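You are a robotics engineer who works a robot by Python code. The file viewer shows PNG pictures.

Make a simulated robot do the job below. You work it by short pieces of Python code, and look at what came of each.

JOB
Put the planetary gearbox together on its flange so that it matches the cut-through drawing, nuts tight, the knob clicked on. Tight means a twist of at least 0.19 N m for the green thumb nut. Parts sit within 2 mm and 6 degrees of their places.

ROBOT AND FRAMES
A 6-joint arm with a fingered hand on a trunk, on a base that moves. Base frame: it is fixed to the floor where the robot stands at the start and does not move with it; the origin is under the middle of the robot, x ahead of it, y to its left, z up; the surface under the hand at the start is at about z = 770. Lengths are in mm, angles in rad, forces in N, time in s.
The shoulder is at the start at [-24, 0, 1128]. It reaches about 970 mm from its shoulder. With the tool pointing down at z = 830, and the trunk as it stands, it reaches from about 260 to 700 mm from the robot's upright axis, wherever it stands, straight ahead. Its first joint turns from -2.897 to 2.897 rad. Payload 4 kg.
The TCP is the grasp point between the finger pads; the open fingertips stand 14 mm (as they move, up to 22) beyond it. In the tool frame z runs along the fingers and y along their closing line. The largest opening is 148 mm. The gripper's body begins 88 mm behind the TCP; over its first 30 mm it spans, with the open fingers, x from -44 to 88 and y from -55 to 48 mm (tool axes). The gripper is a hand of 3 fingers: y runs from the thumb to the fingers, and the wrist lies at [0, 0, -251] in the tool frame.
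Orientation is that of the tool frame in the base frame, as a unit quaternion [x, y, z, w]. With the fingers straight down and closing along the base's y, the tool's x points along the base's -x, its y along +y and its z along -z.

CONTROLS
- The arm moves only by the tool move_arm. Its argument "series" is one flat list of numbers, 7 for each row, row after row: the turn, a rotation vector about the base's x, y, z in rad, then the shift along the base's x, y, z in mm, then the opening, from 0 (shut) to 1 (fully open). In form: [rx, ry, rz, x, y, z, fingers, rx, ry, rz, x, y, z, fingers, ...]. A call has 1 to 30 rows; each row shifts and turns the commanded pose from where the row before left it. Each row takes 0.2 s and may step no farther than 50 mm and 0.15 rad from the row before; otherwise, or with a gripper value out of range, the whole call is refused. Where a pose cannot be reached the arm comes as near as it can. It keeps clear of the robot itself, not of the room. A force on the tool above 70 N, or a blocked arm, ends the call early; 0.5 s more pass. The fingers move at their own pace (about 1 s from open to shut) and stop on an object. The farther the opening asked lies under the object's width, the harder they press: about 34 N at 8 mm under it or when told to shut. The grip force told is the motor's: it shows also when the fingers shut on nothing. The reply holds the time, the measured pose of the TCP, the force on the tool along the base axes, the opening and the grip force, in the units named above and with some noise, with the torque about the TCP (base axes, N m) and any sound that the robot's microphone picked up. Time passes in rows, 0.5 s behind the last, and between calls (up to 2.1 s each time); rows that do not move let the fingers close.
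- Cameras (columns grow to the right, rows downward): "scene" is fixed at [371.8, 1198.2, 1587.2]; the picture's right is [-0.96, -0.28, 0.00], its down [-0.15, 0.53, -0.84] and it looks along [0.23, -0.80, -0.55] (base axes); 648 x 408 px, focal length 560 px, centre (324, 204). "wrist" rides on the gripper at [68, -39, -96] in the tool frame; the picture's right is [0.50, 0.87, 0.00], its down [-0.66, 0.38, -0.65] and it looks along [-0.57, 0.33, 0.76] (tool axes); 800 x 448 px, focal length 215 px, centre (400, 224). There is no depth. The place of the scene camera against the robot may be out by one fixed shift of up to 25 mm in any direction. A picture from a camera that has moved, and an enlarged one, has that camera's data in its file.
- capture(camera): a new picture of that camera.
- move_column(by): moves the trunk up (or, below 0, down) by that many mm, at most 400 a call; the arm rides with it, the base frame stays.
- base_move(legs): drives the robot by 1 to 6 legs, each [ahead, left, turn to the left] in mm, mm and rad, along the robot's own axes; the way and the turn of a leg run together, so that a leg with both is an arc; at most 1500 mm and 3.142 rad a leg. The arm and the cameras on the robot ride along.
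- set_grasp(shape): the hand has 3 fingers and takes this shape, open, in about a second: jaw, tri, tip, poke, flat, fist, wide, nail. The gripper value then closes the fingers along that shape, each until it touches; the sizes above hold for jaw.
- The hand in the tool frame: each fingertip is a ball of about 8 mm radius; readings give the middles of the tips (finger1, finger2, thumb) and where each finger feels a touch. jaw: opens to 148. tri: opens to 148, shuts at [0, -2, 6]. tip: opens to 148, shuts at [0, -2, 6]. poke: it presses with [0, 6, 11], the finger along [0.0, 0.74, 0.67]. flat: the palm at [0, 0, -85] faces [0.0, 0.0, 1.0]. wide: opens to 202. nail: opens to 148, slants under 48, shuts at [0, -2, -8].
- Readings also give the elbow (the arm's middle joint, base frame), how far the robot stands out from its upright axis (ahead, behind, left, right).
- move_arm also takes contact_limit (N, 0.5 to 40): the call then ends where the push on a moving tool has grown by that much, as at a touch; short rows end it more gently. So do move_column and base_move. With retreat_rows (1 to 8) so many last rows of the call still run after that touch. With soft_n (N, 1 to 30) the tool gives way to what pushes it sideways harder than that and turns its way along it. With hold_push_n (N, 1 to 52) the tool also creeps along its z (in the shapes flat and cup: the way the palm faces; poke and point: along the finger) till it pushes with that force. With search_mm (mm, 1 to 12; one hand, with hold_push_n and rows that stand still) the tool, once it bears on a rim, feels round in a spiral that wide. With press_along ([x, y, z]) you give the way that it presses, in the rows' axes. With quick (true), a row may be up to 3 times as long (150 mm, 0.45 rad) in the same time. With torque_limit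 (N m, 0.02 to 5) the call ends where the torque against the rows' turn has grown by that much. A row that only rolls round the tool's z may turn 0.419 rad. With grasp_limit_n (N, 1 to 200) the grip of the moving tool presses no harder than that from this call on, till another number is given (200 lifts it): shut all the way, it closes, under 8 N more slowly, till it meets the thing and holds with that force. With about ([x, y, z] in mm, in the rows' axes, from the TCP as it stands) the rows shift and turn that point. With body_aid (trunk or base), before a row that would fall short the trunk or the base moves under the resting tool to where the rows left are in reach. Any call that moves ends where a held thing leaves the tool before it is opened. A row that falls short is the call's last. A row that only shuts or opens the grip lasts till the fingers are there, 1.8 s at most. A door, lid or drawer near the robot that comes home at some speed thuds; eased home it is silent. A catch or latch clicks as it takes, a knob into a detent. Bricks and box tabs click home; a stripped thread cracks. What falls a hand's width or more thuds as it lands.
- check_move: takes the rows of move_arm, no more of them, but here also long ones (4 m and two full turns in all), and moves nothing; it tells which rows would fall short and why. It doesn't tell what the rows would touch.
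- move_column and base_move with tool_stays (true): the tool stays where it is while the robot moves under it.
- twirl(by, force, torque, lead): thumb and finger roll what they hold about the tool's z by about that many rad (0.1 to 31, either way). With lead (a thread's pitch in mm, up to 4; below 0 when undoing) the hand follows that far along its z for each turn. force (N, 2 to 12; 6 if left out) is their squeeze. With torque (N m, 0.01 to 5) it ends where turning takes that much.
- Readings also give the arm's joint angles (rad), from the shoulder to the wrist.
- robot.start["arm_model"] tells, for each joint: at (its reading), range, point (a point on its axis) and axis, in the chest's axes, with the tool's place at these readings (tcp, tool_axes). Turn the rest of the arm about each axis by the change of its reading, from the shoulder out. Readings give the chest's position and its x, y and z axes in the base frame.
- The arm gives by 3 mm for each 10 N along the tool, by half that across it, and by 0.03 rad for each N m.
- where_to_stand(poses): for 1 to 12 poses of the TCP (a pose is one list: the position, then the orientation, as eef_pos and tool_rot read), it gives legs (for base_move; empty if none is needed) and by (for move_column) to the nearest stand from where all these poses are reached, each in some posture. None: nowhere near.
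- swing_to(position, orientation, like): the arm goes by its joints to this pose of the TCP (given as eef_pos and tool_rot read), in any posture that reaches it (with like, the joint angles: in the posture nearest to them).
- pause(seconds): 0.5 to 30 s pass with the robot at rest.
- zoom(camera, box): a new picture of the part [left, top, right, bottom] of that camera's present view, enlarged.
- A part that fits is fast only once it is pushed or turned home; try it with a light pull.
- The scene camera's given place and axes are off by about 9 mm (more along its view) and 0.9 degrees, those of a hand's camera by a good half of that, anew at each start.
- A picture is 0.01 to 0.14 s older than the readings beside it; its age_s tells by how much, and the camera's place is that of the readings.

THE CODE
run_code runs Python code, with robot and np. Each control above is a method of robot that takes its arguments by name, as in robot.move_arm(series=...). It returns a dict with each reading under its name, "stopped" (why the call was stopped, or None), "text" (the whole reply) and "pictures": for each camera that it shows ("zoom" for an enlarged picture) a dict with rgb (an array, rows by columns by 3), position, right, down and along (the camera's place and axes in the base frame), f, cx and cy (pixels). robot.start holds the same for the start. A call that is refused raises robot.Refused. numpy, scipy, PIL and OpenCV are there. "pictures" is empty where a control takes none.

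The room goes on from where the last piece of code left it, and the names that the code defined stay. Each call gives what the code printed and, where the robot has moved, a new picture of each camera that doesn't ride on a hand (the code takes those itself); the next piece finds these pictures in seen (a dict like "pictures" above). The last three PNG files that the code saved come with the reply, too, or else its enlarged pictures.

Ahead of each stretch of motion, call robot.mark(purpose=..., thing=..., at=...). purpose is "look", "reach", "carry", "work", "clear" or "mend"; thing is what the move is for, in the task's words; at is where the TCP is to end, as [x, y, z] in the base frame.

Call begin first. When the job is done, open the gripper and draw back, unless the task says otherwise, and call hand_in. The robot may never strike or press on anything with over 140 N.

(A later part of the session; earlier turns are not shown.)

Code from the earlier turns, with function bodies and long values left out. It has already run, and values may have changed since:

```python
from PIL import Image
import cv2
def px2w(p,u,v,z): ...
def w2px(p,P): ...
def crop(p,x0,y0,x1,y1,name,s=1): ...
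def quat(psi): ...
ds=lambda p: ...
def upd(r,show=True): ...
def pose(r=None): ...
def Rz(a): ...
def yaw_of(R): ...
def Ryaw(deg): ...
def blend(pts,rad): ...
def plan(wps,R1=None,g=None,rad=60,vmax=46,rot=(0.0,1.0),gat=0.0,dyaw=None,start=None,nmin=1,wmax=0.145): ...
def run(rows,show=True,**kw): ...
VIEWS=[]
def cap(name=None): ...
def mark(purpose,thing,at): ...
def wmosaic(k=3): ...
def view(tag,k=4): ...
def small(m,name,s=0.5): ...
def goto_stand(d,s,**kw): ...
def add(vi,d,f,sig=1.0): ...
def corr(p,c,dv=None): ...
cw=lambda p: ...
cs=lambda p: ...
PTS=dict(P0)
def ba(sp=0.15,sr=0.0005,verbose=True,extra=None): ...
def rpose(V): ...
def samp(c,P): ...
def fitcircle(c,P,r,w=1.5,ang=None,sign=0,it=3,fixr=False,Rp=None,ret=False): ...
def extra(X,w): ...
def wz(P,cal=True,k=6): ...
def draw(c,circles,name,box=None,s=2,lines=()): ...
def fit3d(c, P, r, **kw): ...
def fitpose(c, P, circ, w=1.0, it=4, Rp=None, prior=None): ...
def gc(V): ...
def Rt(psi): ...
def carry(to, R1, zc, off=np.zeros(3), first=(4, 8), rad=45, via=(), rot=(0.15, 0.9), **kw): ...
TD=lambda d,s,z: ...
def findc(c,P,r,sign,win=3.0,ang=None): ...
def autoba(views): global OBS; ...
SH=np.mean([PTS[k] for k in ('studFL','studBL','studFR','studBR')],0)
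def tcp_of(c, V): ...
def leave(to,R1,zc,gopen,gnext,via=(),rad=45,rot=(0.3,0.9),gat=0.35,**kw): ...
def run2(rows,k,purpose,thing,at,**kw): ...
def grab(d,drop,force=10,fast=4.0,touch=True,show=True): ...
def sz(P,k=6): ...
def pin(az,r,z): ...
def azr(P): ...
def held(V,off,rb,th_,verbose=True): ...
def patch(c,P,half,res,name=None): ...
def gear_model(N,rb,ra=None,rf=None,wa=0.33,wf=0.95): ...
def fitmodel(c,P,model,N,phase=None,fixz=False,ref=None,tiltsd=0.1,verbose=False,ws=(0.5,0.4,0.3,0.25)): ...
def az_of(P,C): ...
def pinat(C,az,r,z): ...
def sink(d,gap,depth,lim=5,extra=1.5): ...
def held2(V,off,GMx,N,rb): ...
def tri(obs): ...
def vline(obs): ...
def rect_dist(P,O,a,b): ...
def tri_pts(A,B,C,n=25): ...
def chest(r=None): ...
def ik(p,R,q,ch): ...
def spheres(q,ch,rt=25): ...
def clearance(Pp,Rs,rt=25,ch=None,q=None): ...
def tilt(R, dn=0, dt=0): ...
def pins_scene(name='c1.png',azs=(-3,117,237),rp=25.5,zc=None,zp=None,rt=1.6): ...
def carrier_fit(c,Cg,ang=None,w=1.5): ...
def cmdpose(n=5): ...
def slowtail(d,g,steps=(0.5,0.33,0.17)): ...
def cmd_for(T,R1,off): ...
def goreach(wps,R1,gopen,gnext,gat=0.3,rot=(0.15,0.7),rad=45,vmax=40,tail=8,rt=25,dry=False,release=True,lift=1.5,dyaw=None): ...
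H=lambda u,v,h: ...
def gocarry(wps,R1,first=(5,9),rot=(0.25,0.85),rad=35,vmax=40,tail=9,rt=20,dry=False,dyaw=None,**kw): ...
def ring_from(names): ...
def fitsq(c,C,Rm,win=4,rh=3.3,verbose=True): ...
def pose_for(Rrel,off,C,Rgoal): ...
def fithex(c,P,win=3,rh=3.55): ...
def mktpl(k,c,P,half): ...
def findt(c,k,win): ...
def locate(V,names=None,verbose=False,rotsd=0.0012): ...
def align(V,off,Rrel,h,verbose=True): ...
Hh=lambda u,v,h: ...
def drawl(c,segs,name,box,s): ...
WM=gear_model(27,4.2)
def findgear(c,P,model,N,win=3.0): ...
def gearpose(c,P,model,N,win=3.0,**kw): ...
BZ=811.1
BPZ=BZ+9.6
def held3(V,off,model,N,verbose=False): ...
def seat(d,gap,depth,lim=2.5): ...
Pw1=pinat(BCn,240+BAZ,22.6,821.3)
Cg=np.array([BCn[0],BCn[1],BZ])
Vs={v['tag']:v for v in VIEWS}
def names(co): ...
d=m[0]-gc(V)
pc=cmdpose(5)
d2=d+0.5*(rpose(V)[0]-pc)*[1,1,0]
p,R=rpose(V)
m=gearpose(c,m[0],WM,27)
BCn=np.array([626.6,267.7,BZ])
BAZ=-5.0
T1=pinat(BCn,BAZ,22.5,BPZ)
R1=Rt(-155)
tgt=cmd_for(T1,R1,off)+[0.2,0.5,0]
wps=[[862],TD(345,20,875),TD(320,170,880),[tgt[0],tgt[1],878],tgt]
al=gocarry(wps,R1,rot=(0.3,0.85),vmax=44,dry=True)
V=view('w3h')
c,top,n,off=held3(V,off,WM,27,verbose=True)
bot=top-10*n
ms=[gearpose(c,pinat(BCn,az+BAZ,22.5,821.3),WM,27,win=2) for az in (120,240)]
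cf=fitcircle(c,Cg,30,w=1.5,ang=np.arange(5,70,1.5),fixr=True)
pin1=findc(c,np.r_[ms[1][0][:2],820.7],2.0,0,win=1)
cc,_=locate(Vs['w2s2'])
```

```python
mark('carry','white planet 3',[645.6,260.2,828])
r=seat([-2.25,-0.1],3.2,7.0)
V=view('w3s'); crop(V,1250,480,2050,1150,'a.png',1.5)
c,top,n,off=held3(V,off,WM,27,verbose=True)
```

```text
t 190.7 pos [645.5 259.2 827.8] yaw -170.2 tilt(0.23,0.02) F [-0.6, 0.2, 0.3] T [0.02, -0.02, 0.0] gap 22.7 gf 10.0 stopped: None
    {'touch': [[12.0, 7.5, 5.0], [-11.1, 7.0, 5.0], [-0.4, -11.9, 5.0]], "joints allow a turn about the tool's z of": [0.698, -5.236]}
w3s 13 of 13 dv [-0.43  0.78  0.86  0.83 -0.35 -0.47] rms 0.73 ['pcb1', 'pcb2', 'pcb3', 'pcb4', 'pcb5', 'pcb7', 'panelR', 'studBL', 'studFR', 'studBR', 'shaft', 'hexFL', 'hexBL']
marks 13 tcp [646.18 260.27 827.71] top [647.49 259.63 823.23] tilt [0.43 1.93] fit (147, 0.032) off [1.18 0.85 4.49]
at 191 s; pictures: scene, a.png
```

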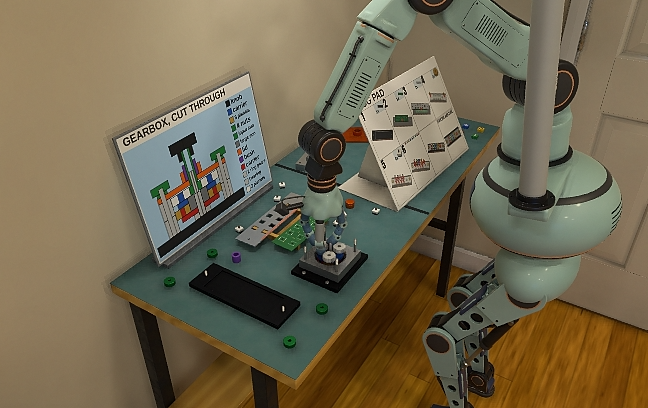

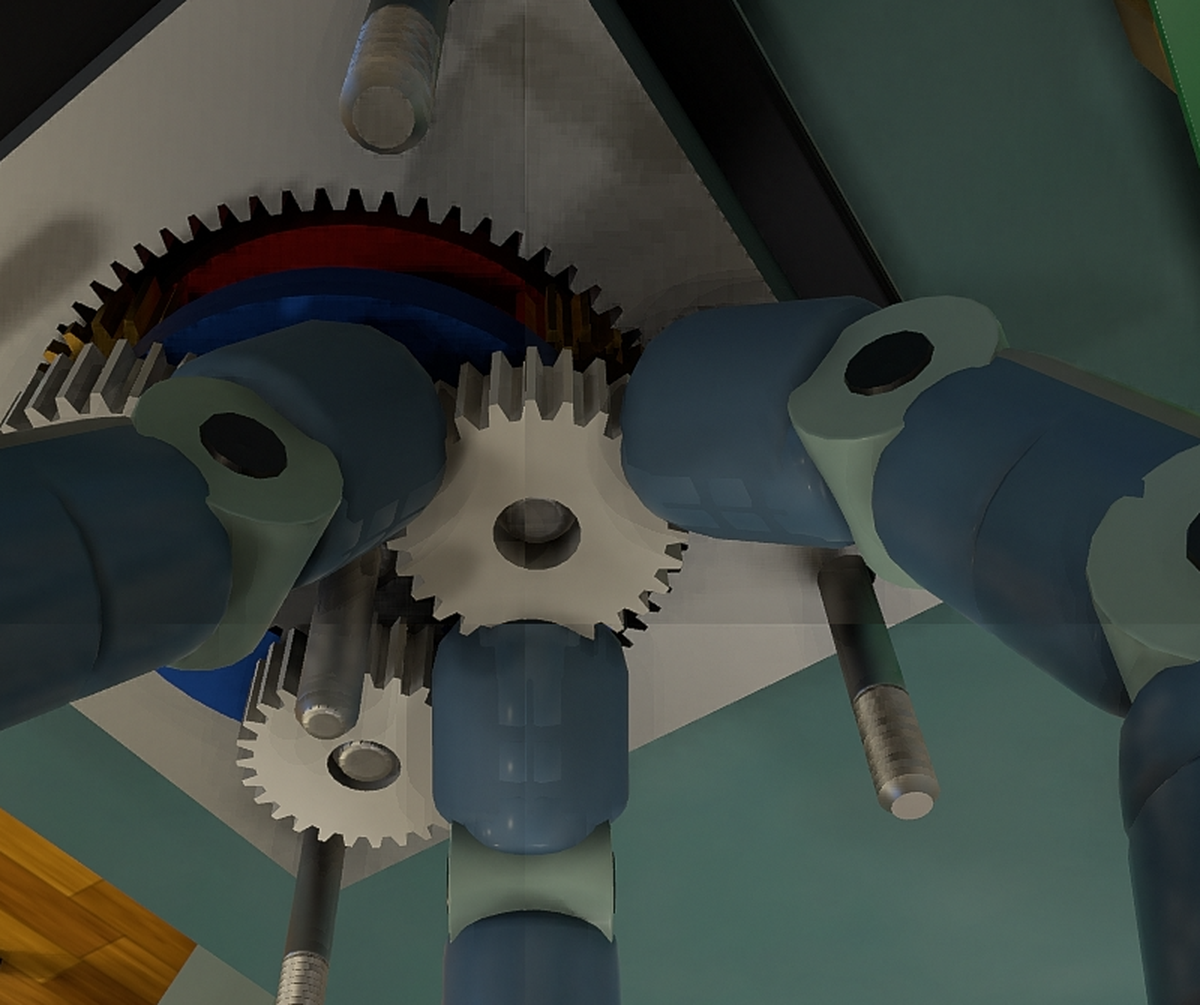

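```python
Vs={v['tag']:v for v in VIEWS}
crop(Vs['w3'],1800,1200,2100,1500,'a.png',3); crop(Vs['w3g'],1830,1280,2130,1580,'b.png',3)
for k,uv,z in [('w3',(985*2,724*2),820.5),('w3g',(1004*2,770*2),820.5),('w3',(963*2,645*2),780.5),('w3g',(976*2,675*2),780.5)]:
    print(k,ds(px2w(cw(Vs[k]),uv[0],uv[1],z)))
for k in ('w3','w3g'):
    cc=cw(Vs[k])
    for nm in ('lida','lidb','lidc','lidd'):
        f=findc(cc,np.r_[PTS[nm][:2],776.9],3.3,1,win=4)
        if f: print(k,nm,ds(f[0]),f[1:])
    f=findc(cc,np.r_[PTS['lid'][:2],788.9],10,0,win=4); print('boss',ds(f[0]),f[1:])
    for nm in ('r2a','r2b'):
        f=findc(cc,PTS[nm],3.3,1,win=4)
        if f: print(k,nm,f[0]-PTS[nm],f[1:])
```

```text
w3 (288.5, -279.7)
w3g (289.8, -278.6)
w3 (291.6, -273.7)
w3g (295.1, -266.3)
w3 lida (412.7, -188.7) (3.38, 0.5, 0.006)
w3 lidb (369.1, -124.4) (3.52, 0.71, 0.039)
w3 lidc (300.9, -166.3) (3.52, 0.81, 0.04)
w3 lidd (342.7, -234.8) (3.53, 0.69, 0.04)
boss (355.8, -179.9) (10.26, 0.94, 0.037)
w3 r2b [-1.92 -1.2   0.  ] (3.32, 1.0, 0.04)
w3g lida (411.9, -189.8) (3.51, 0.9, 0.039)
w3g lidb (370.2, -121.9) (3.54, 0.8, 0.029)
w3g lidc (302.2, -163.8) (3.5, 0.83, 0.04)
w3g lidd (338.9, -232.5) (3.39, 0.57, 0.009)
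boss (357.0, -177.0) (10.16, 0.91, 0.022)
w3g r2b [-0.4   0.17  0.  ] (3.32, 1.0, 0.04)
at 191 s; pictures: a.png, b.png
```

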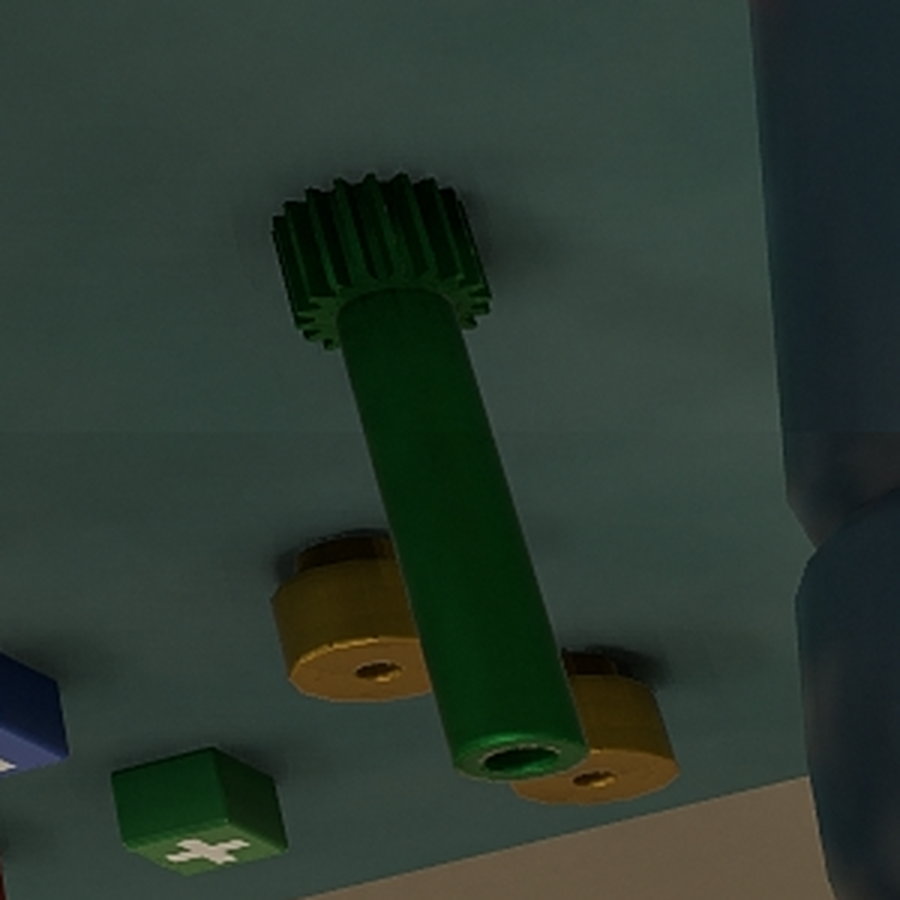

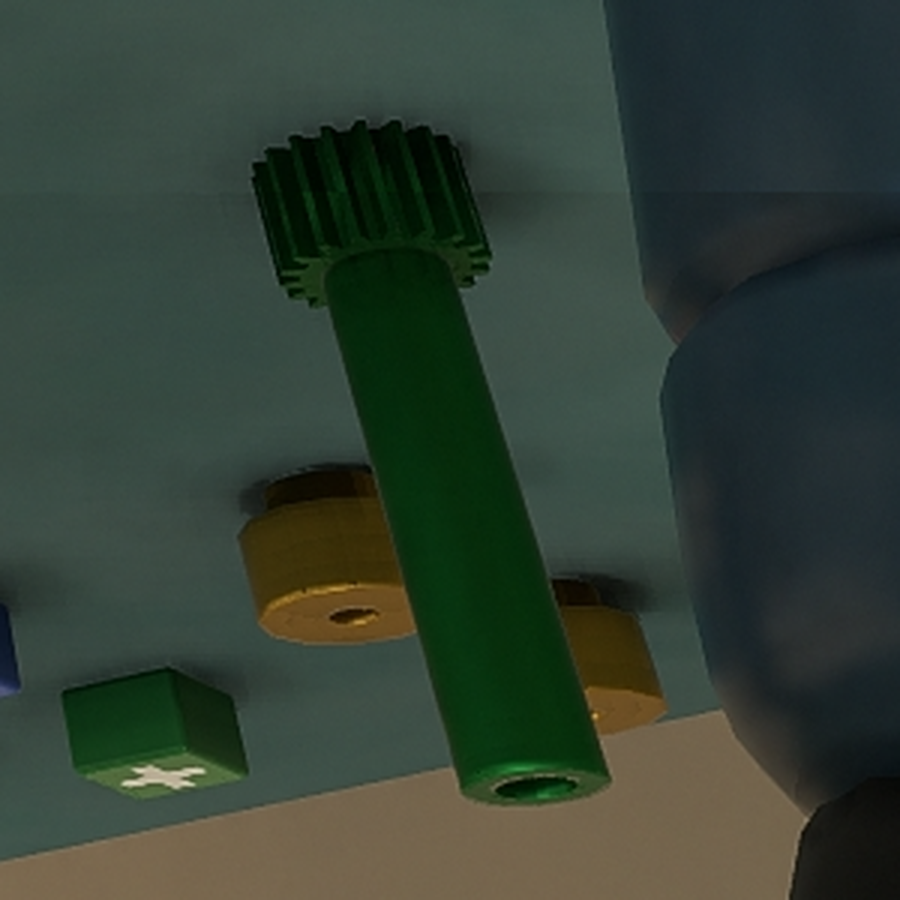

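```python
for k,uv,z in [('w3',(1800+521/3,1200+760/3),820.5),('w3g',(1830+535/3,1280+789/3),820.5),('w3',(1800+395/3,1200+308/3),780.5),('w3g',(1830+386/3,1280+271/3),780.5)]:
    print(k,ds(px2w(cw(Vs[k]),uv[0],uv[1],z)),ds(px2w(cw(Vs[k]),uv[0],uv[1],z+1)))
IS=TD(289,-276,820.5)
tgt=np.r_[IS[:2],842]
for psi in (-200,-180,-160):
    al=goreach([[880],TD(320,170,880),TD(335,0,880),TD(305,-200,880),np.r_[tgt[:2],872],tgt],Rt(psi),27.5,36,gat=0.2,rot=(0.2,0.8),rt=26,vmax=46,dry=True)
print(robot.check_move(series=[float(x) for x in np.array(al).ravel()])['text'][:300])
```

```text
w3 (287.1, -284.3) (288.5, -281.0)
w3g (288.6, -281.2) (290.5, -276.8)
w3 (288.3, -282.4) (289.3, -280.2)
w3g (289.3, -280.0) (290.4, -277.4)
{'card': (69.8, 'block', 9), 'gusset': (45.5, 'finger', 18), 'wall': (54.3, 'camera', 13), 'board': (43.3, 'camera', 10)} ikerr 0.0 q min [-0.92  0.58  0.    1.57 -0.2   0.54  1.29] max [0.54 0.77 0.   1.85 0.1  0.72 2.22]
25 [(120.0, 419.1, 829), (120.3, 418.8, 843), (127.9, 409.3, 870), (154.0, 376.9, 880), (181.4, 342.6, 880), (208.9, 308.4, 880), (236.4, 274.2, 880), (263.8, 240.0, 880), (291.3, 205.8, 880), (313.7, 168.2, 880), (323.9, 125.7, 880), (327.8, 82.0, 880), (331.6, 38.3, 880), (332.1, -5.6, 880), (327.6, -49.2, 880), (321.1, -92.6, 880), (314.6, -136.0, 880), (307.9, -179.4, 880), (300.2, -222.5, 877), (292.7, -258.5, 872), (289.2, -275.1, 858), (289.0, -276.0, 850)]
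{'card': (69.8, 'block', 9), 'gusset': (55.7, 'finger', 17), 'wall': (65.3, 'camera', 13), 'board': (49.4, 'camera', 10)} ikerr 0.0 q min [-0.92  0.58  0.    1.57 -0.2   0.54  0.95] max [0.54 0.77 0.   1.85 0.1  0.72 2.22]
25 [(120.0, 419.1, 829), (120.3, 418.8, 843), (127.9, 409.3, 870), (154.0, 376.9, 880), (181.4, 342.6, 880), (208.9, 308.4, 880), (236.4, 274.2, 880), (263.8, 240.0, 880), (291.3, 205.8, 880), (313.7, 168.2, 880), (323.9, 125.7, 880), (327.8, 82.0, 880), (331.6, 38.3, 880), (332.1, -5.6, 880), (327.6, -49.2, 880), (321.1, -92.6, 880), (314.6, -136.0, 880), (307.9, -179.4, 880), (300.2, -222.5, 877), (292.7, -258.5, 872), (289.2, -275.1, 858), (289.0, -276.0, 850)]
{'card': (69.8, 'block', 9), 'gusset': (62.8, 'finger', 22), 'wall': (81.2, 'camera', 13), 'board': (59.6, 'camera', 10)} ikerr 0.0 q min [-0.92  0.58  0.    1.57 -0.2   0.54  0.6 ] max [0.54 0.77 0.   1.85 0.1  0.72 2.22]
25 [(120.0, 419.1, 829), (120.3, 418.8, 843), (127.9, 409.3, 870), (154.0, 376.9, 880), (181.4, 342.6, 880), (208.9, 308.4, 880), (236.4, 274.2, 880), (263.8, 240.0, 880), (291.3, 205.8, 880), (313.7, 168.2, 880), (323.9, 125.7, 880), (327.8, 82.0, 880), (331.6, 38.3, 880), (332.1, -5.6, 880), (327.6, -49.2, 880), (321.1, -92.6, 880), (314.6, -136.0, 880), (307.9, -179.4, 880), (300.2, -222.5, 877), (292.7, -258.5, 872), (289.2, -275.1, 858), (289.0, -276.0, 850)]
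every row is in reach
fingertips at the last pose, as now bent (base frame): [[644.0, -463.0, 837.0], [612.0, -466.0, 837.0], [626.0, -439.0, 836.0]]
at 191 s; pictures: scene
```

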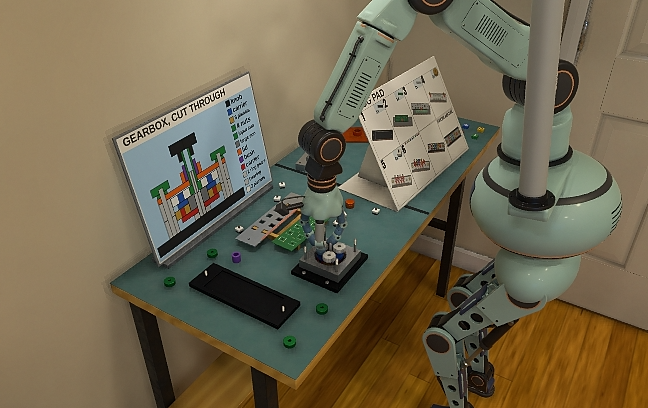

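```python
IS=TD(289,-278.5,820.5); tgt=np.r_[IS[:2],840]
mark('reach','input sun',tgt)
r=goreach([[880],TD(320,170,880),TD(335,0,880),TD(305,-200,880),np.r_[tgt[:2],872],tgt],Rt(-160),27.5,28,gat=0.2,rot=(0.2,0.8),rt=26,vmax=46)
V=view('is'); small(V,'a.png',0.5); crop(V,1300,500,1900,1050,'b.png',2)
```

```text
{'card': (69.8, 'block', 9), 'gusset': (63.0, 'finger', 22), 'wall': (81.3, 'camera', 13), 'board': (59.4, 'camera', 10)} ikerr 0.0 q min [-0.92  0.58  0.    1.57 -0.2   0.54  0.59] max [0.54 0.78 0.   1.85 0.11 0.73 2.22]
t 196.4 pos [ 626.2 -459.3  839.4] yaw -174.7 tilt(0.11,0.12) F [0.4, 0.0, 0.3] T [-0.02, -0.01, 0.02] gap 26.7 gf 0.2 stopped: None
    {"joints allow a turn about the tool's z of": [2.269, -3.491]}
at 196 s; pictures: scene, a.png, b.png
```

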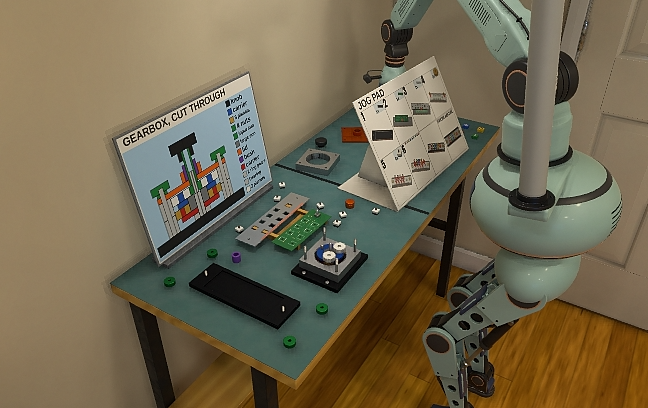

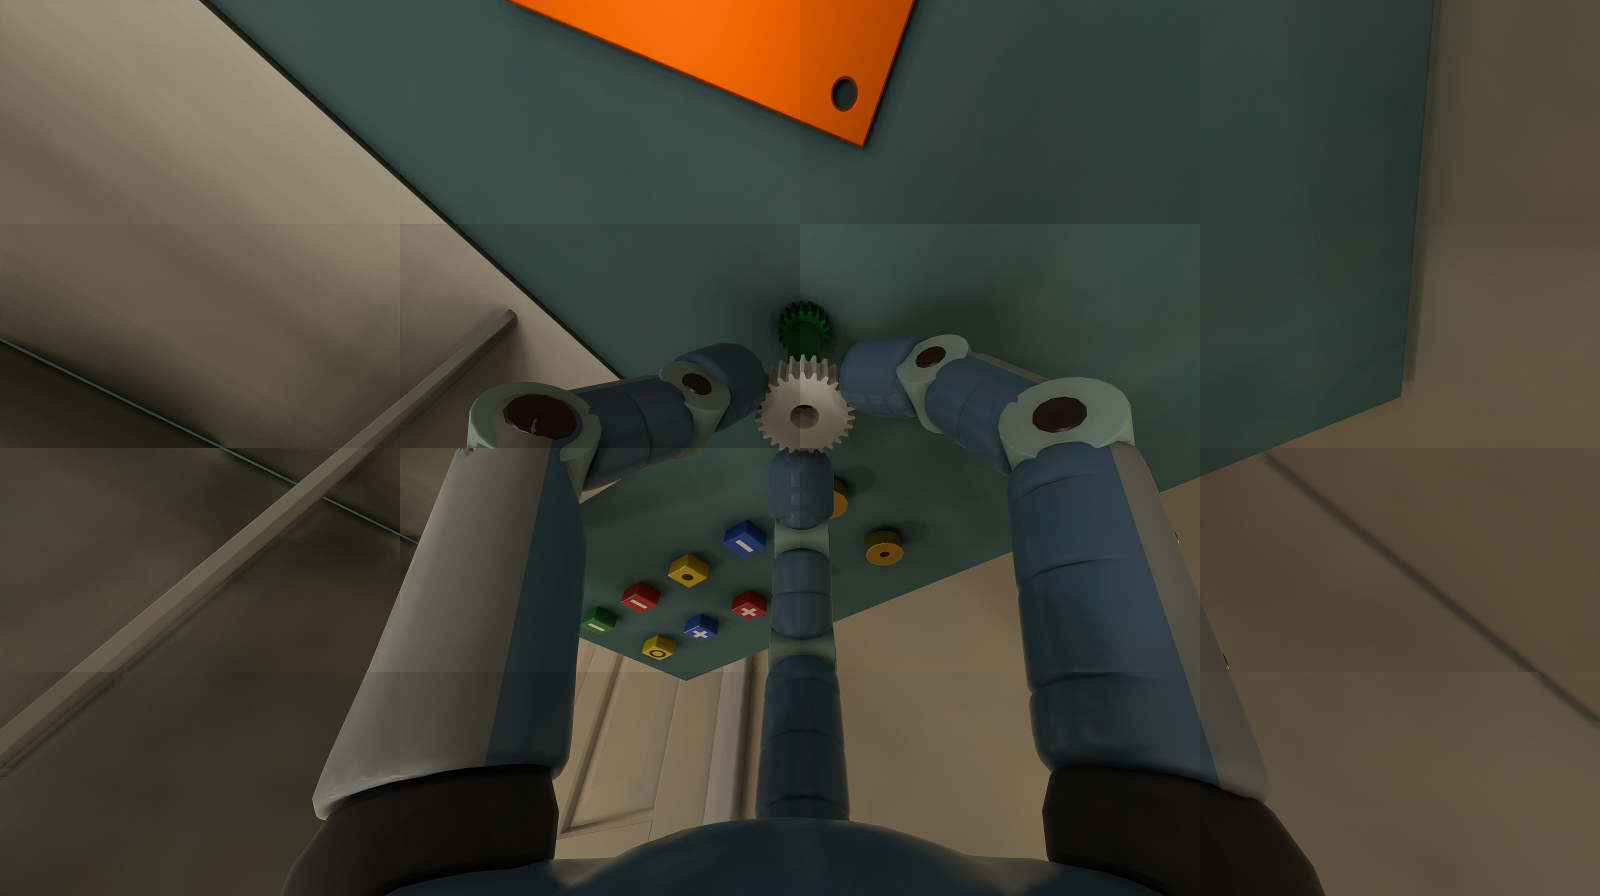

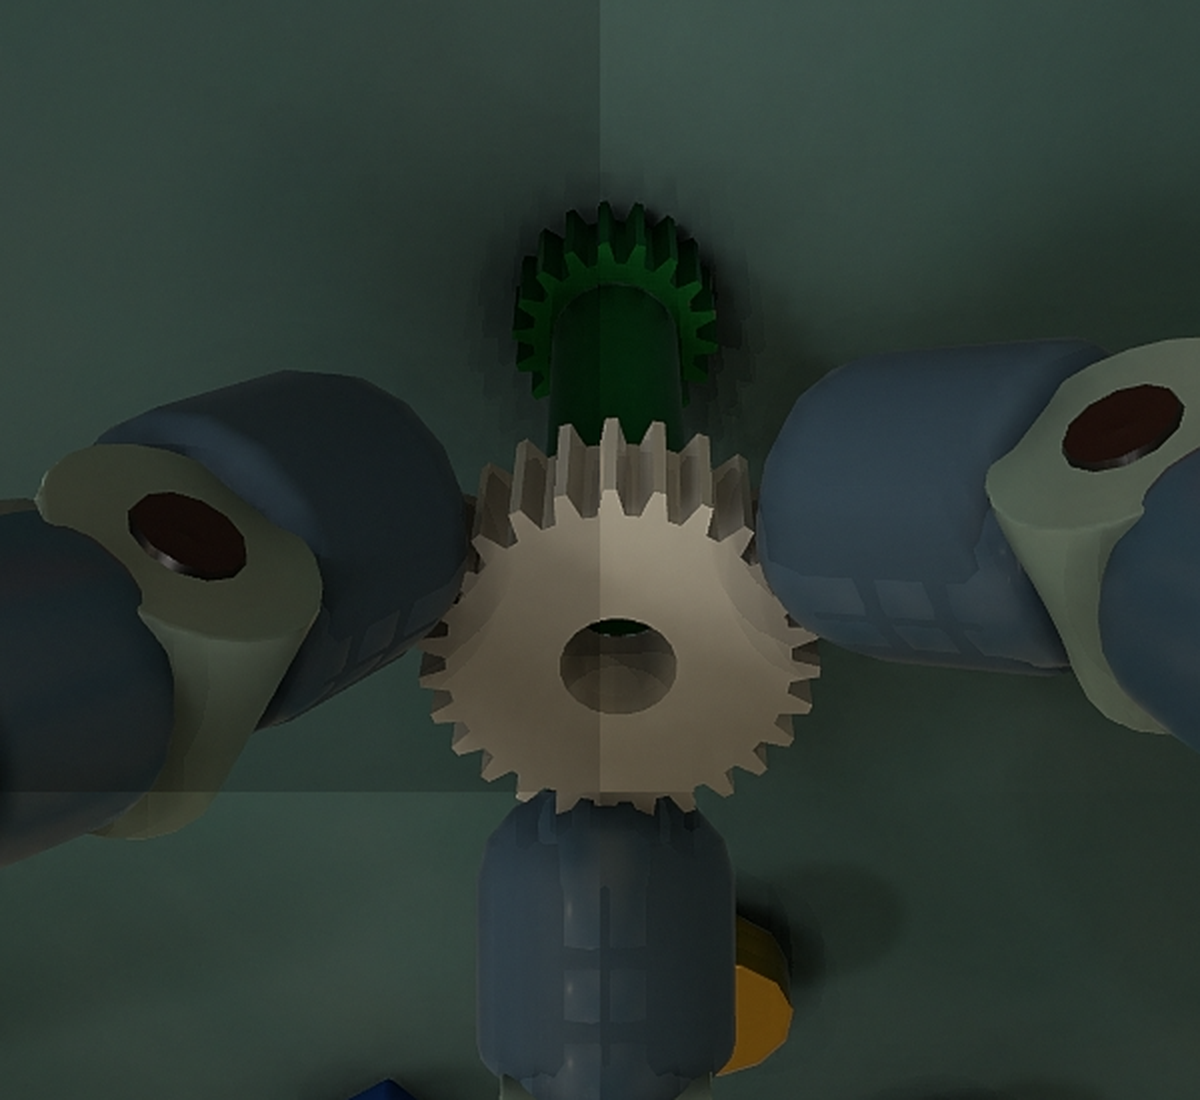

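```python
SM=gear_model(18,6.0)
SMt=(SM[0][:-36],SM[1][:-36])
c=cw(V); g0=px2w(c,1300+616/2,500+335/2,780.5); print(g0,ds(g0))
ms=gearpose(c,g0,SMt,18,win=3); print(ms, ds(ms[0]),ms[0]-gc(V))
p,R=rpose(V); m=gearpose(c,p+R@off,WM,27); print(m,R.T@(m[0]-p))
mark('mend','white planet 3',pose()[0])
r=run([[0,0,0,0,0,0,0]],grasp_limit_n=10)
V=view('is_regrip'); crop(V,1300,500,1900,1050,'b.png',1.5)
c=cw(V); p,R=rpose(V); m=gearpose(c,p+R@off,WM,27); off=R.T@(m[0]-p); print(m,off)
ms2=gearpose(c,ms[0],SMt,18,win=3); print(ms2)
small(V,'a.png',0.3)
```

```text
[ 628.41 -460.33  780.5 ] (291.6, -280.1)
(array([ 627.68, -460.84,  780.05]), array([-1.32,  1.56]), np.float64(1.8209468107955498), 56, 0.029) (291.1, -280.8) [ -0.88  -2.45 -59.47]
(array([ 628.75, -459.85,  834.46]), array([0.36, 1.6 ]), np.float64(10.830790676538356), 211, 0.033) [1.27 0.99 5.06]
t 197.1 pos [ 626.2 -459.2  839.9] yaw -174.7 tilt(0.11,0.12) F [0.2, 0.7, -0.1] T [-0.01, 0.0, -0.01] gap 22.2 gf 9.7 stopped: None
    {'mean force': [0.19, 0.01, 0.07], 'touch': [[12.6, 7.3, 5.8], [-10.9, 5.8, 5.7], [0.2, -11.6, 6.2]], "joints allow a turn about the tool's z of": [2.269, -3.491]}
(array([ 628.4 , -459.75,  834.46]), array([-1.1 , -0.78]), np.float64(10.466529651801972), 161, 0.033) [0.97 1.03 5.55]
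(array([ 627.72, -460.72,  780.36]), array([-0.3 ,  0.45]), np.float64(1.305396674724298), 79, 0.043)
at 197 s; pictures: scene, b.png, a.png
```

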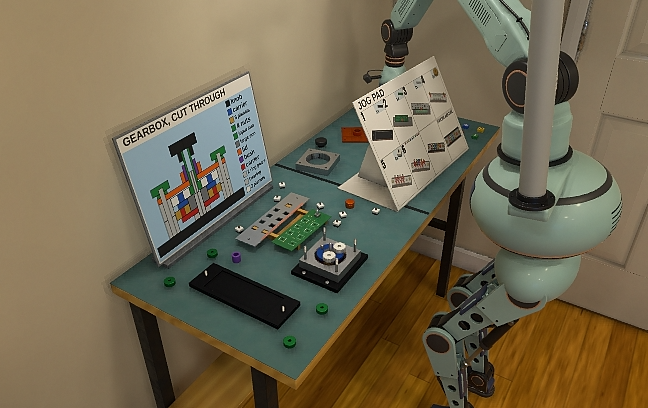

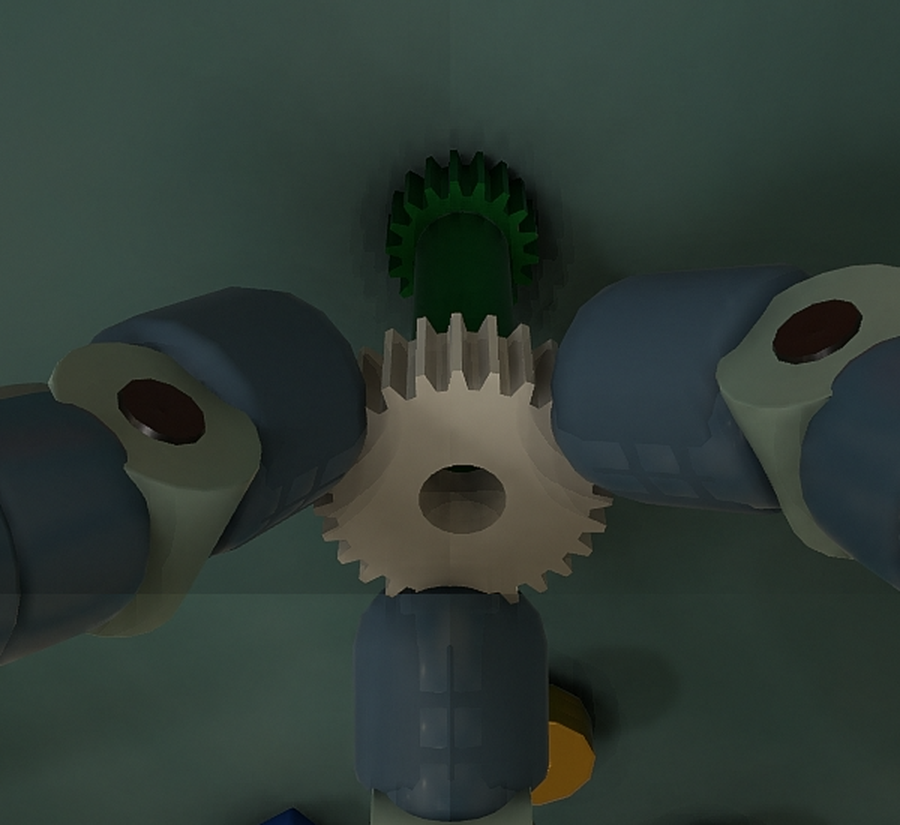

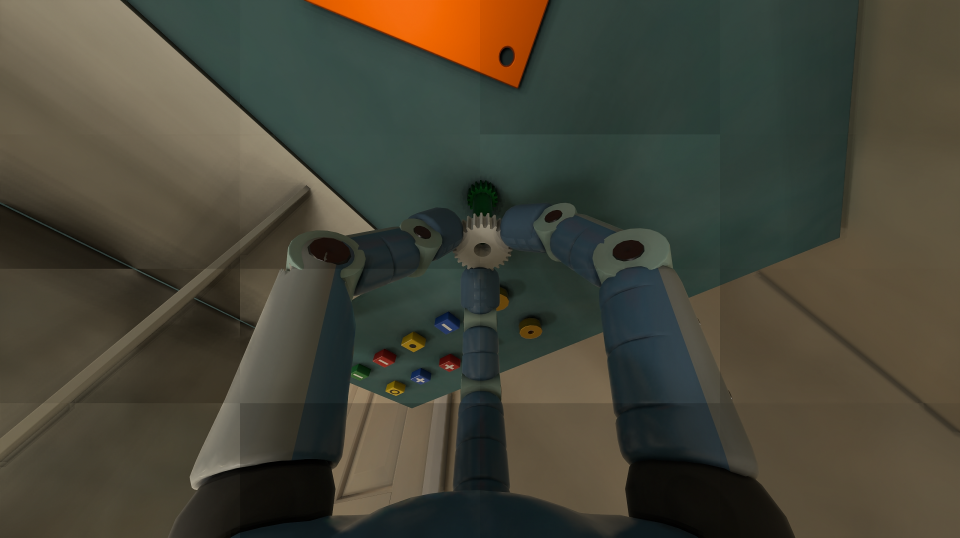

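```python
IS=np.r_[ms2[0][:2],820.5]; ISgc=IS-(gc(V)-cmdpose(5))*[1,1,0]; print(IS,ISgc,cmdpose(5))
z=sz(SH-[0,0,20],6)
im=cv2.resize(z['rgb'],None,fx=2,fy=2,interpolation=cv2.INTER_CUBIC)
for az in (0,120,240):
    u=w2px(z,pinat(BCn,az+BAZ,22.5,BPZ))*2; cv2.circle(im,(int(u[0]),int(u[1])),3,(255,0,255),-1)
u=w2px(z,SH)*2; cv2.circle(im,(int(u[0]),int(u[1])),3,(255,0,255),-1)
Image.fromarray(im).save('a.png')
```

```text
[ 627.72 -460.72  820.5 ] [ 625.79 -460.    820.5 ] [ 626.56 -457.5   839.84]
at 197 s; pictures: scene, a.png
```

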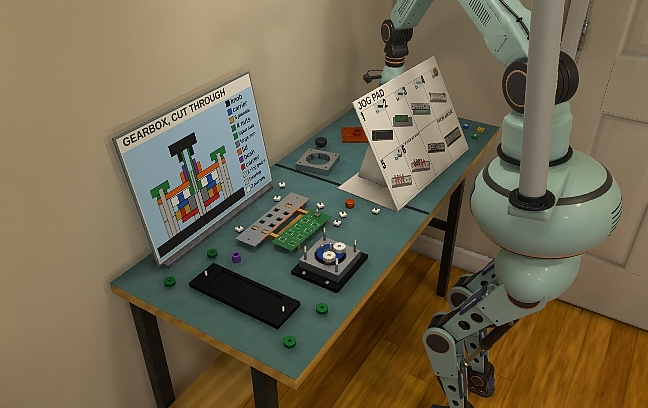

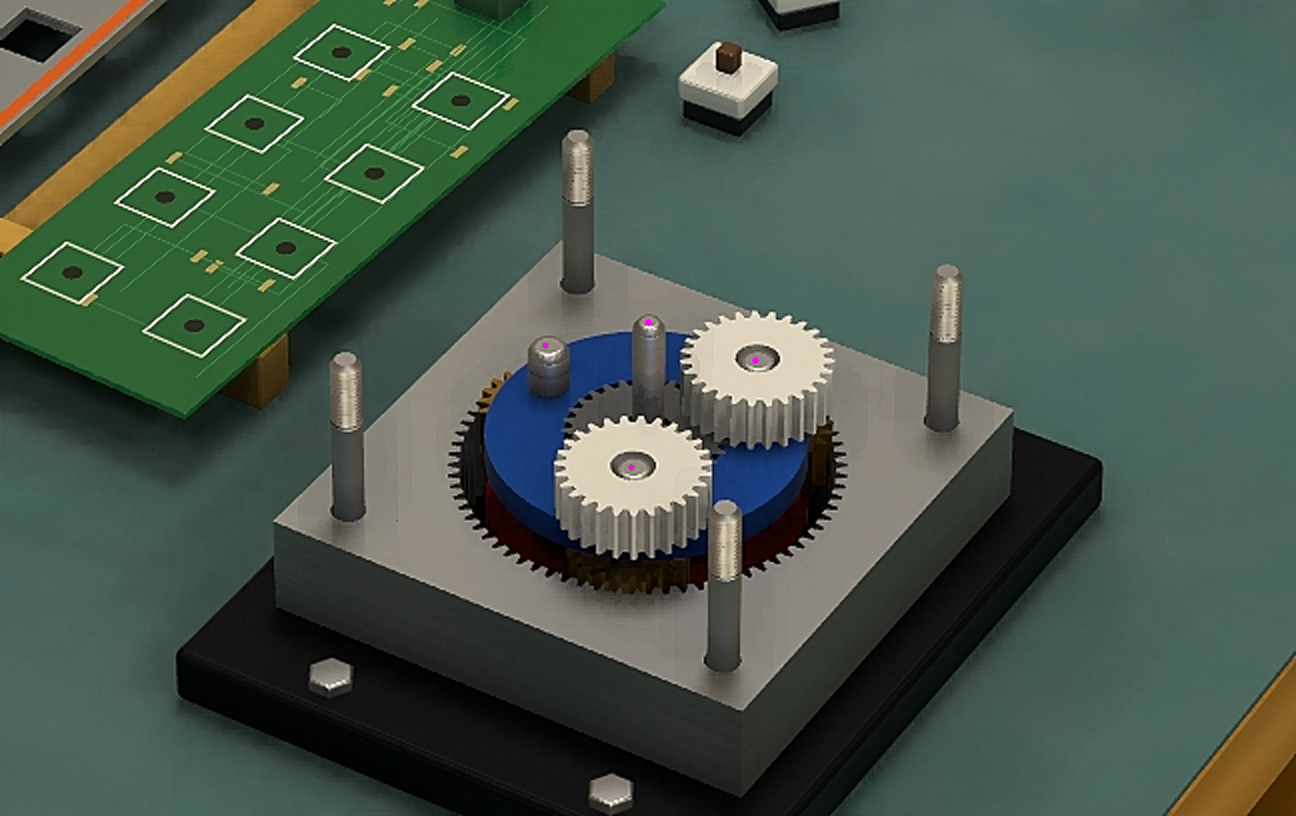

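```python
T1=np.array([647.45,259.75,BPZ]); R1=Rt(-155)
tgt=np.array([645.9,260.1,BPZ+3+10+off[2]])
wps=[[872],TD(305,-200,880),TD(335,0,880),TD(320,170,880),[tgt[0],tgt[1],878],tgt]
al=gocarry(wps,R1,first=(6,),rot=(0.3,0.85),vmax=46,dry=True)
mark('mend','white planet 3',tgt-[0,0,11])
r=run(al)
V=view('w3h2')
c,top,n,off=held3(V,off,WM,27,verbose=True)
bot=top-10*n; print('bot',bot,'to pin',T1-bot); print('cmd',cmdpose(5))
print(gearpose(c,pinat(BCn,240+BAZ,22.5,821.3),WM,27,win=2)); print(fitcircle(c,Cg,30,w=1.5,ang=np.arange(5,70,1.5),fixr=True))
crop(V,1250,480,2050,1150,'b.png',1.2)
```

```text
{'card': (70.1, 'block', 12), 'gusset': (63.4, 'finger', 0), 'wall': (80.6, 'camera', 8), 'board': (58.7, 'camera', 10)} ikerr 0.0 q min [-0.92  0.59  0.    1.57 -0.19  0.57  0.58] max [0.54 0.77 0.   1.85 0.11 0.72 2.2 ]
24 [(289.2, -277.8, 846), (289.7, -275.4, 860), (295.0, -249.3, 875), (303.7, -204.5, 879), (311.1, -159.2, 880), (317.9, -113.8, 880), (324.7, -68.5, 880), (331.3, -23.1, 880), (332.7, 22.8, 880), (329.0, 68.5, 880), (324.9, 114.2, 880), (318.3, 159.5, 880), (296.4, 199.5, 880), (267.8, 235.3, 879), (239.1, 271.2, 879), (210.5, 307.0, 879), (181.8, 342.8, 879), (153.2, 378.7, 878), (129.1, 408.8, 875), (120.5, 419.6, 857), (120.2, 419.9, 848)]
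t 202.3 pos [645.1 258.3 839.6] yaw -170.4 tilt(-0.35,0.09) F [-0.4, 0.4, 0.1] T [0.0, 0.0, 0.02] gap 22.4 gf 9.8 stopped: None
    {'touch': [[12.2, 6.2, 5.3], [-10.5, 6.0, 4.9], [-0.4, -12.9, 4.9]], "joints allow a turn about the tool's z of": [0.698, -5.236]}
w3h2 12 of 12 dv [-0.9   0.88  0.48  0.61 -0.05  0.22] rms 0.61 ['pcb1', 'pcb2', 'pcb3', 'pcb4', 'pcb5', 'pcb7', 'panelR', 'studBL', 'studFR', 'studBR', 'hexFL', 'hexBL']
marks 12 tcp [646.46 259.74 839.16] top [648.06 258.87 834.24] tilt [0.86 1.57] fit (157, 0.033) off [1.46 1.13 4.91]
bot [647.91 258.6  824.24] to pin [-0.46  1.15 -3.54]
cmd [645.15 259.9  839.17]
(array([608.72, 252.98, 820.79]), array([-0.2 , -0.07]), np.float64(7.011140285534173), 165, 0.049)
(array([626.26, 267.32, 811.1 ]), 30.0, 1.0)
at 202 s; pictures: scene, b.png
```

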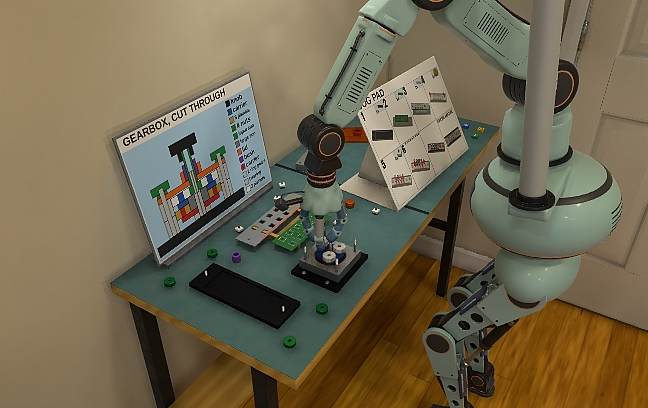

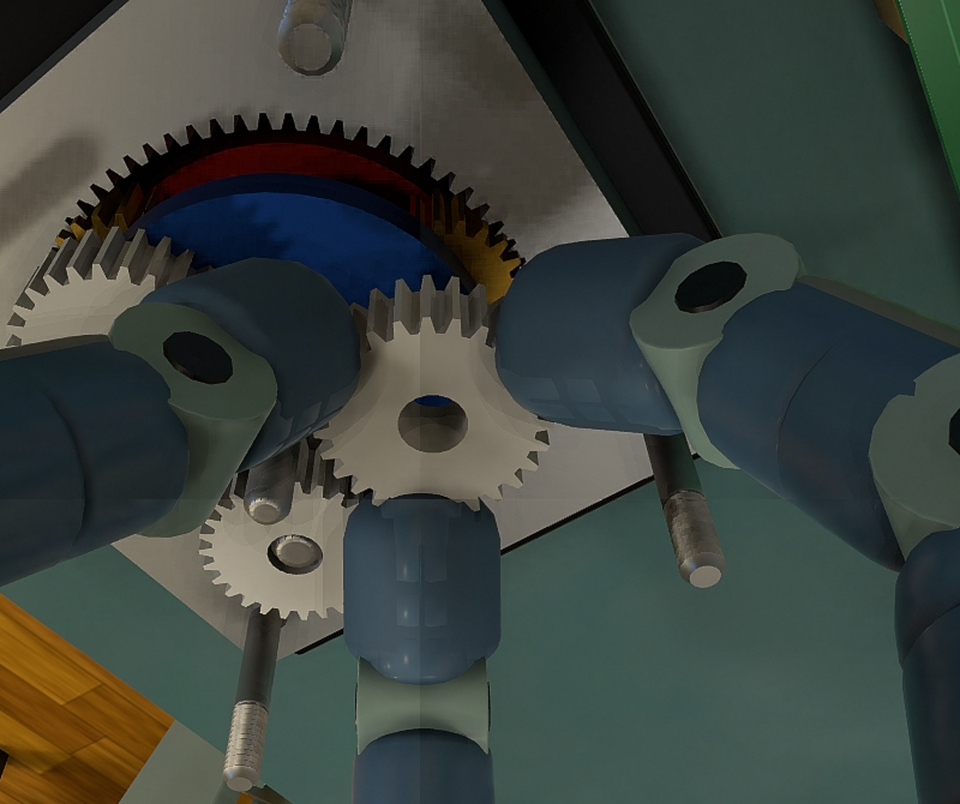

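```python
mark('mend','white planet 3',[644.9,260.6,829])
r=seat([-0.25,0.75],3.54,6.8)
V=view('w3s2'); crop(V,1250,480,2050,1150,'a.png',1.2)
c,top,n,off=held3(V,off,WM,27,verbose=True)
```

```text
t 203.9 pos [645.3 260.9 829. ] yaw -170.4 tilt(-0.35,0.09) F [-0.5, 0.6, -0.2] T [-0.05, 0.01, -0.02] gap 22.4 gf 10.0 stopped: None
    {'touch': [[12.5, 7.9, 5.6], [-10.8, 6.0, 4.9], [0.4, -12.4, 4.8]], "joints allow a turn about the tool's z of": [0.698, -5.236]}
w3s2 12 of 12 dv [ 0.24  0.75 -0.65  1.69  0.53 -0.34] rms 0.70 ['pcb1', 'pcb2', 'pcb3', 'pcb4', 'pcb5', 'pcb7', 'panelR', 'studBL', 'studFR', 'studBR', 'hexFL', 'hexBL']
marks 12 tcp [646.01 261.31 829.22] top [647.55 260.36 824.19] tilt [1.17 1.76] fit (153, 0.047) off [1.39 1.2  5.02]
at 204 s; pictures: scene, a.png
```

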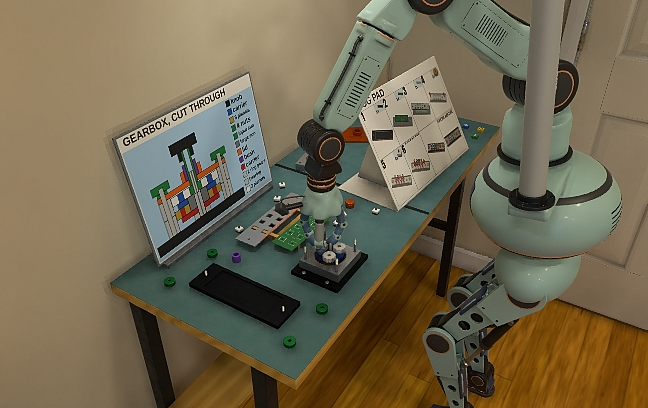

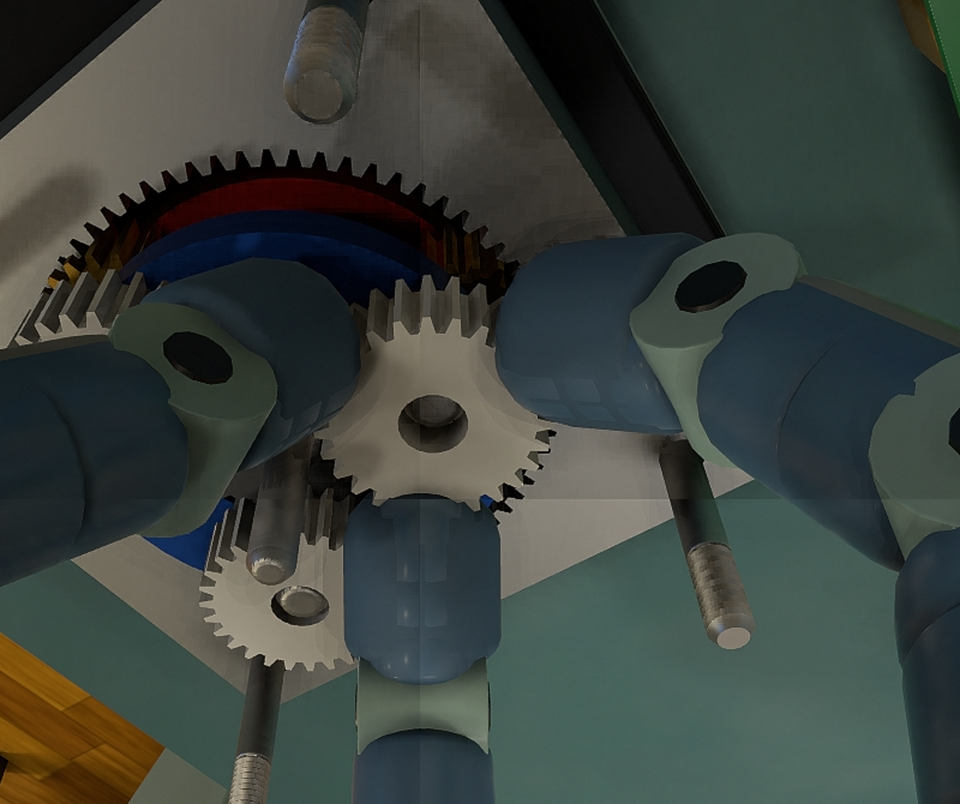

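```python
mark('clear','white planet 3',pose()[0])
r=run([[0,0,0,0,0,0,32/148]])
V=view('w3r'); crop(V,1250,480,2050,1150,'a.png',1.2)
c,top,n,o_=held3(V,off+[0,0,3],WM,27,verbose=True)
```

```text
t 205.0 pos [645.2 260.8 829.2] yaw -170.4 tilt(-0.35,0.09) F [0.1, -0.5, 0.7] T [0.03, 0.0, -0.01] gap 32.6 gf 0.1 stopped: None
    {'mean force': [-0.07, 0.02, -0.02], "joints allow a turn about the tool's z of": [0.698, -5.236]}
w3r 13 of 14 dv [ 0.31  0.8  -0.45  1.65  0.63 -0.33] rms 0.71 ['pcb1', 'pcb2', 'pcb3', 'pcb4', 'pcb5', 'pcb7', 'panelR', 'studBL', 'studFR', 'studBR', 'shaft', 'hexFL', 'hexBL']
marks 13 tcp [645.91 261.33 829.39] top [647.58 260.41 821.2 ] tilt [ 0.46 -0.01] fit (242, 0.046) off [1.54 1.2  8.19]
at 205 s; pictures: scene, a.png
```

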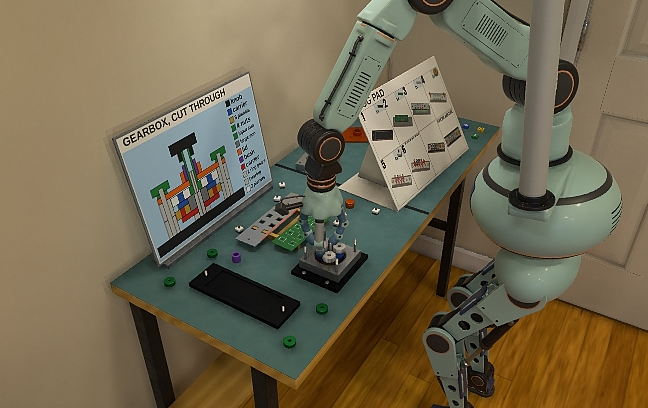

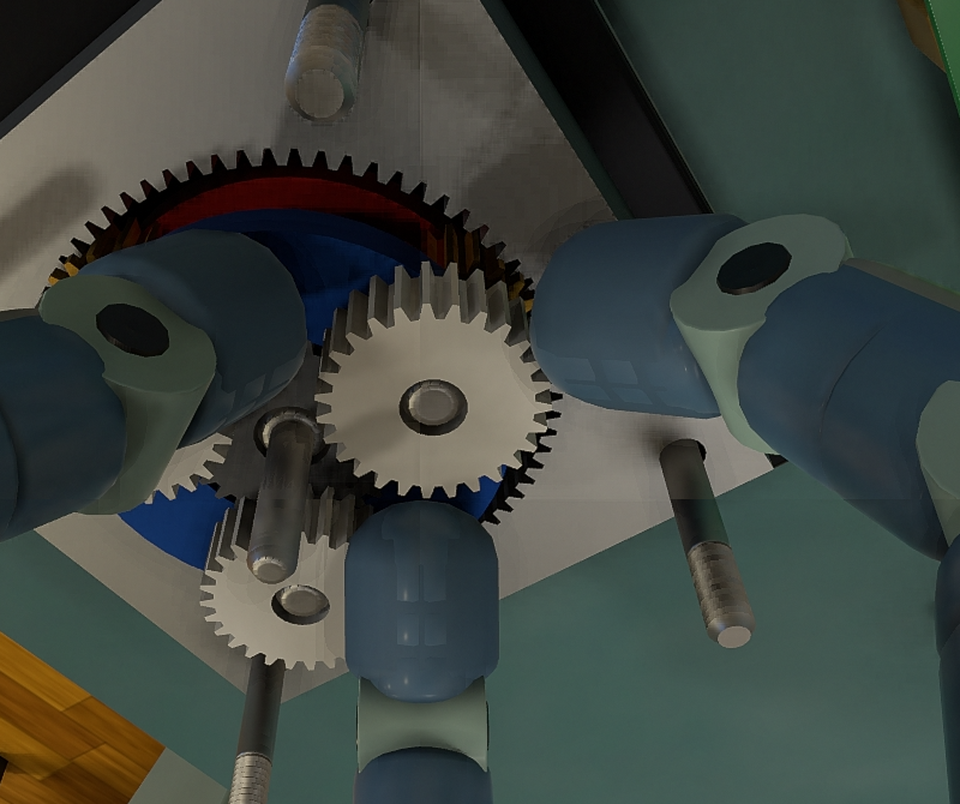

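```python
tgt=np.r_[ISgc[0]+0.3,ISgc[1]-0.3,832]
al=goreach([[880],TD(320,170,880),TD(335,0,880),TD(305,-200,880),np.r_[tgt[:2],874],tgt],Rt(-160),32,28,gat=0.2,rot=(0.2,0.8),rt=26,vmax=46,dry=True,lift=5)
mark('reach','input sun',tgt)
r=run(al[1:])
V=view('is2'); crop(V,1300,500,1900,1050,'b.png',1.5)
c=cw(V); ms=gearpose(c,np.r_[IS[:2],780.5],SMt,18,win=3); print(ms,ms[0]-gc(V))
f=findc(c,np.r_[ms[0][:2],820.5],3.4,0,win=2); print(f,f[0]-gc(V)); print(cmdpose(5),rpose(V)[0])
```

```text
{'card': (70.8, 'block', 8), 'gusset': (63.2, 'finger', 22), 'wall': (81.3, 'camera', 12), 'board': (58.5, 'camera', 10)} ikerr 0.0 q min [-0.92  0.59  0.    1.56 -0.19  0.56  0.59] max [0.55 0.8  0.   1.85 0.11 0.73 2.2 ]
25 [(119.2, 420.2, 834), (119.6, 419.7, 848), (129.3, 407.6, 873), (156.4, 373.8, 880), (184.2, 339.2, 880), (212.0, 304.5, 880), (239.9, 269.9, 880), (267.7, 235.2, 880), (295.4, 200.5, 880), (316.2, 161.4, 880), (324.6, 117.9, 880), (328.5, 73.7, 880), (332.1, 29.4, 880), (331.6, -15.0, 880), (326.1, -59.1, 880), (319.5, -103.0, 880), (313.0, -147.0, 880), (306.1, -190.9, 880), (298.3, -234.6, 877), (291.5, -269.8, 868), (289.5, -280.4, 848), (289.4, -280.7, 840)]
t 210.1 pos [ 625.1 -461.1  832.4] yaw -175.3 tilt(0.13,-0.34) F [0.6, 0.3, -0.1] T [0.0, 0.0, 0.0] gap 26.6 gf 0.0 stopped: None
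    {"joints allow a turn about the tool's z of": [2.269, -3.491]}
(array([ 626.04, -461.39,  779.91]), array([-0.62,  0.44]), np.float64(1.1222074203267487), 46, 0.041) [  0.08   0.01 -52.67]
(array([ 626.2 , -461.09,  820.5 ]), 3.26, 1.0, 0.04) [  0.24   0.31 -12.08]
[ 626.35 -460.16  831.57] [ 624.81 -462.    832.58]
at 210 s; pictures: scene, b.png
```

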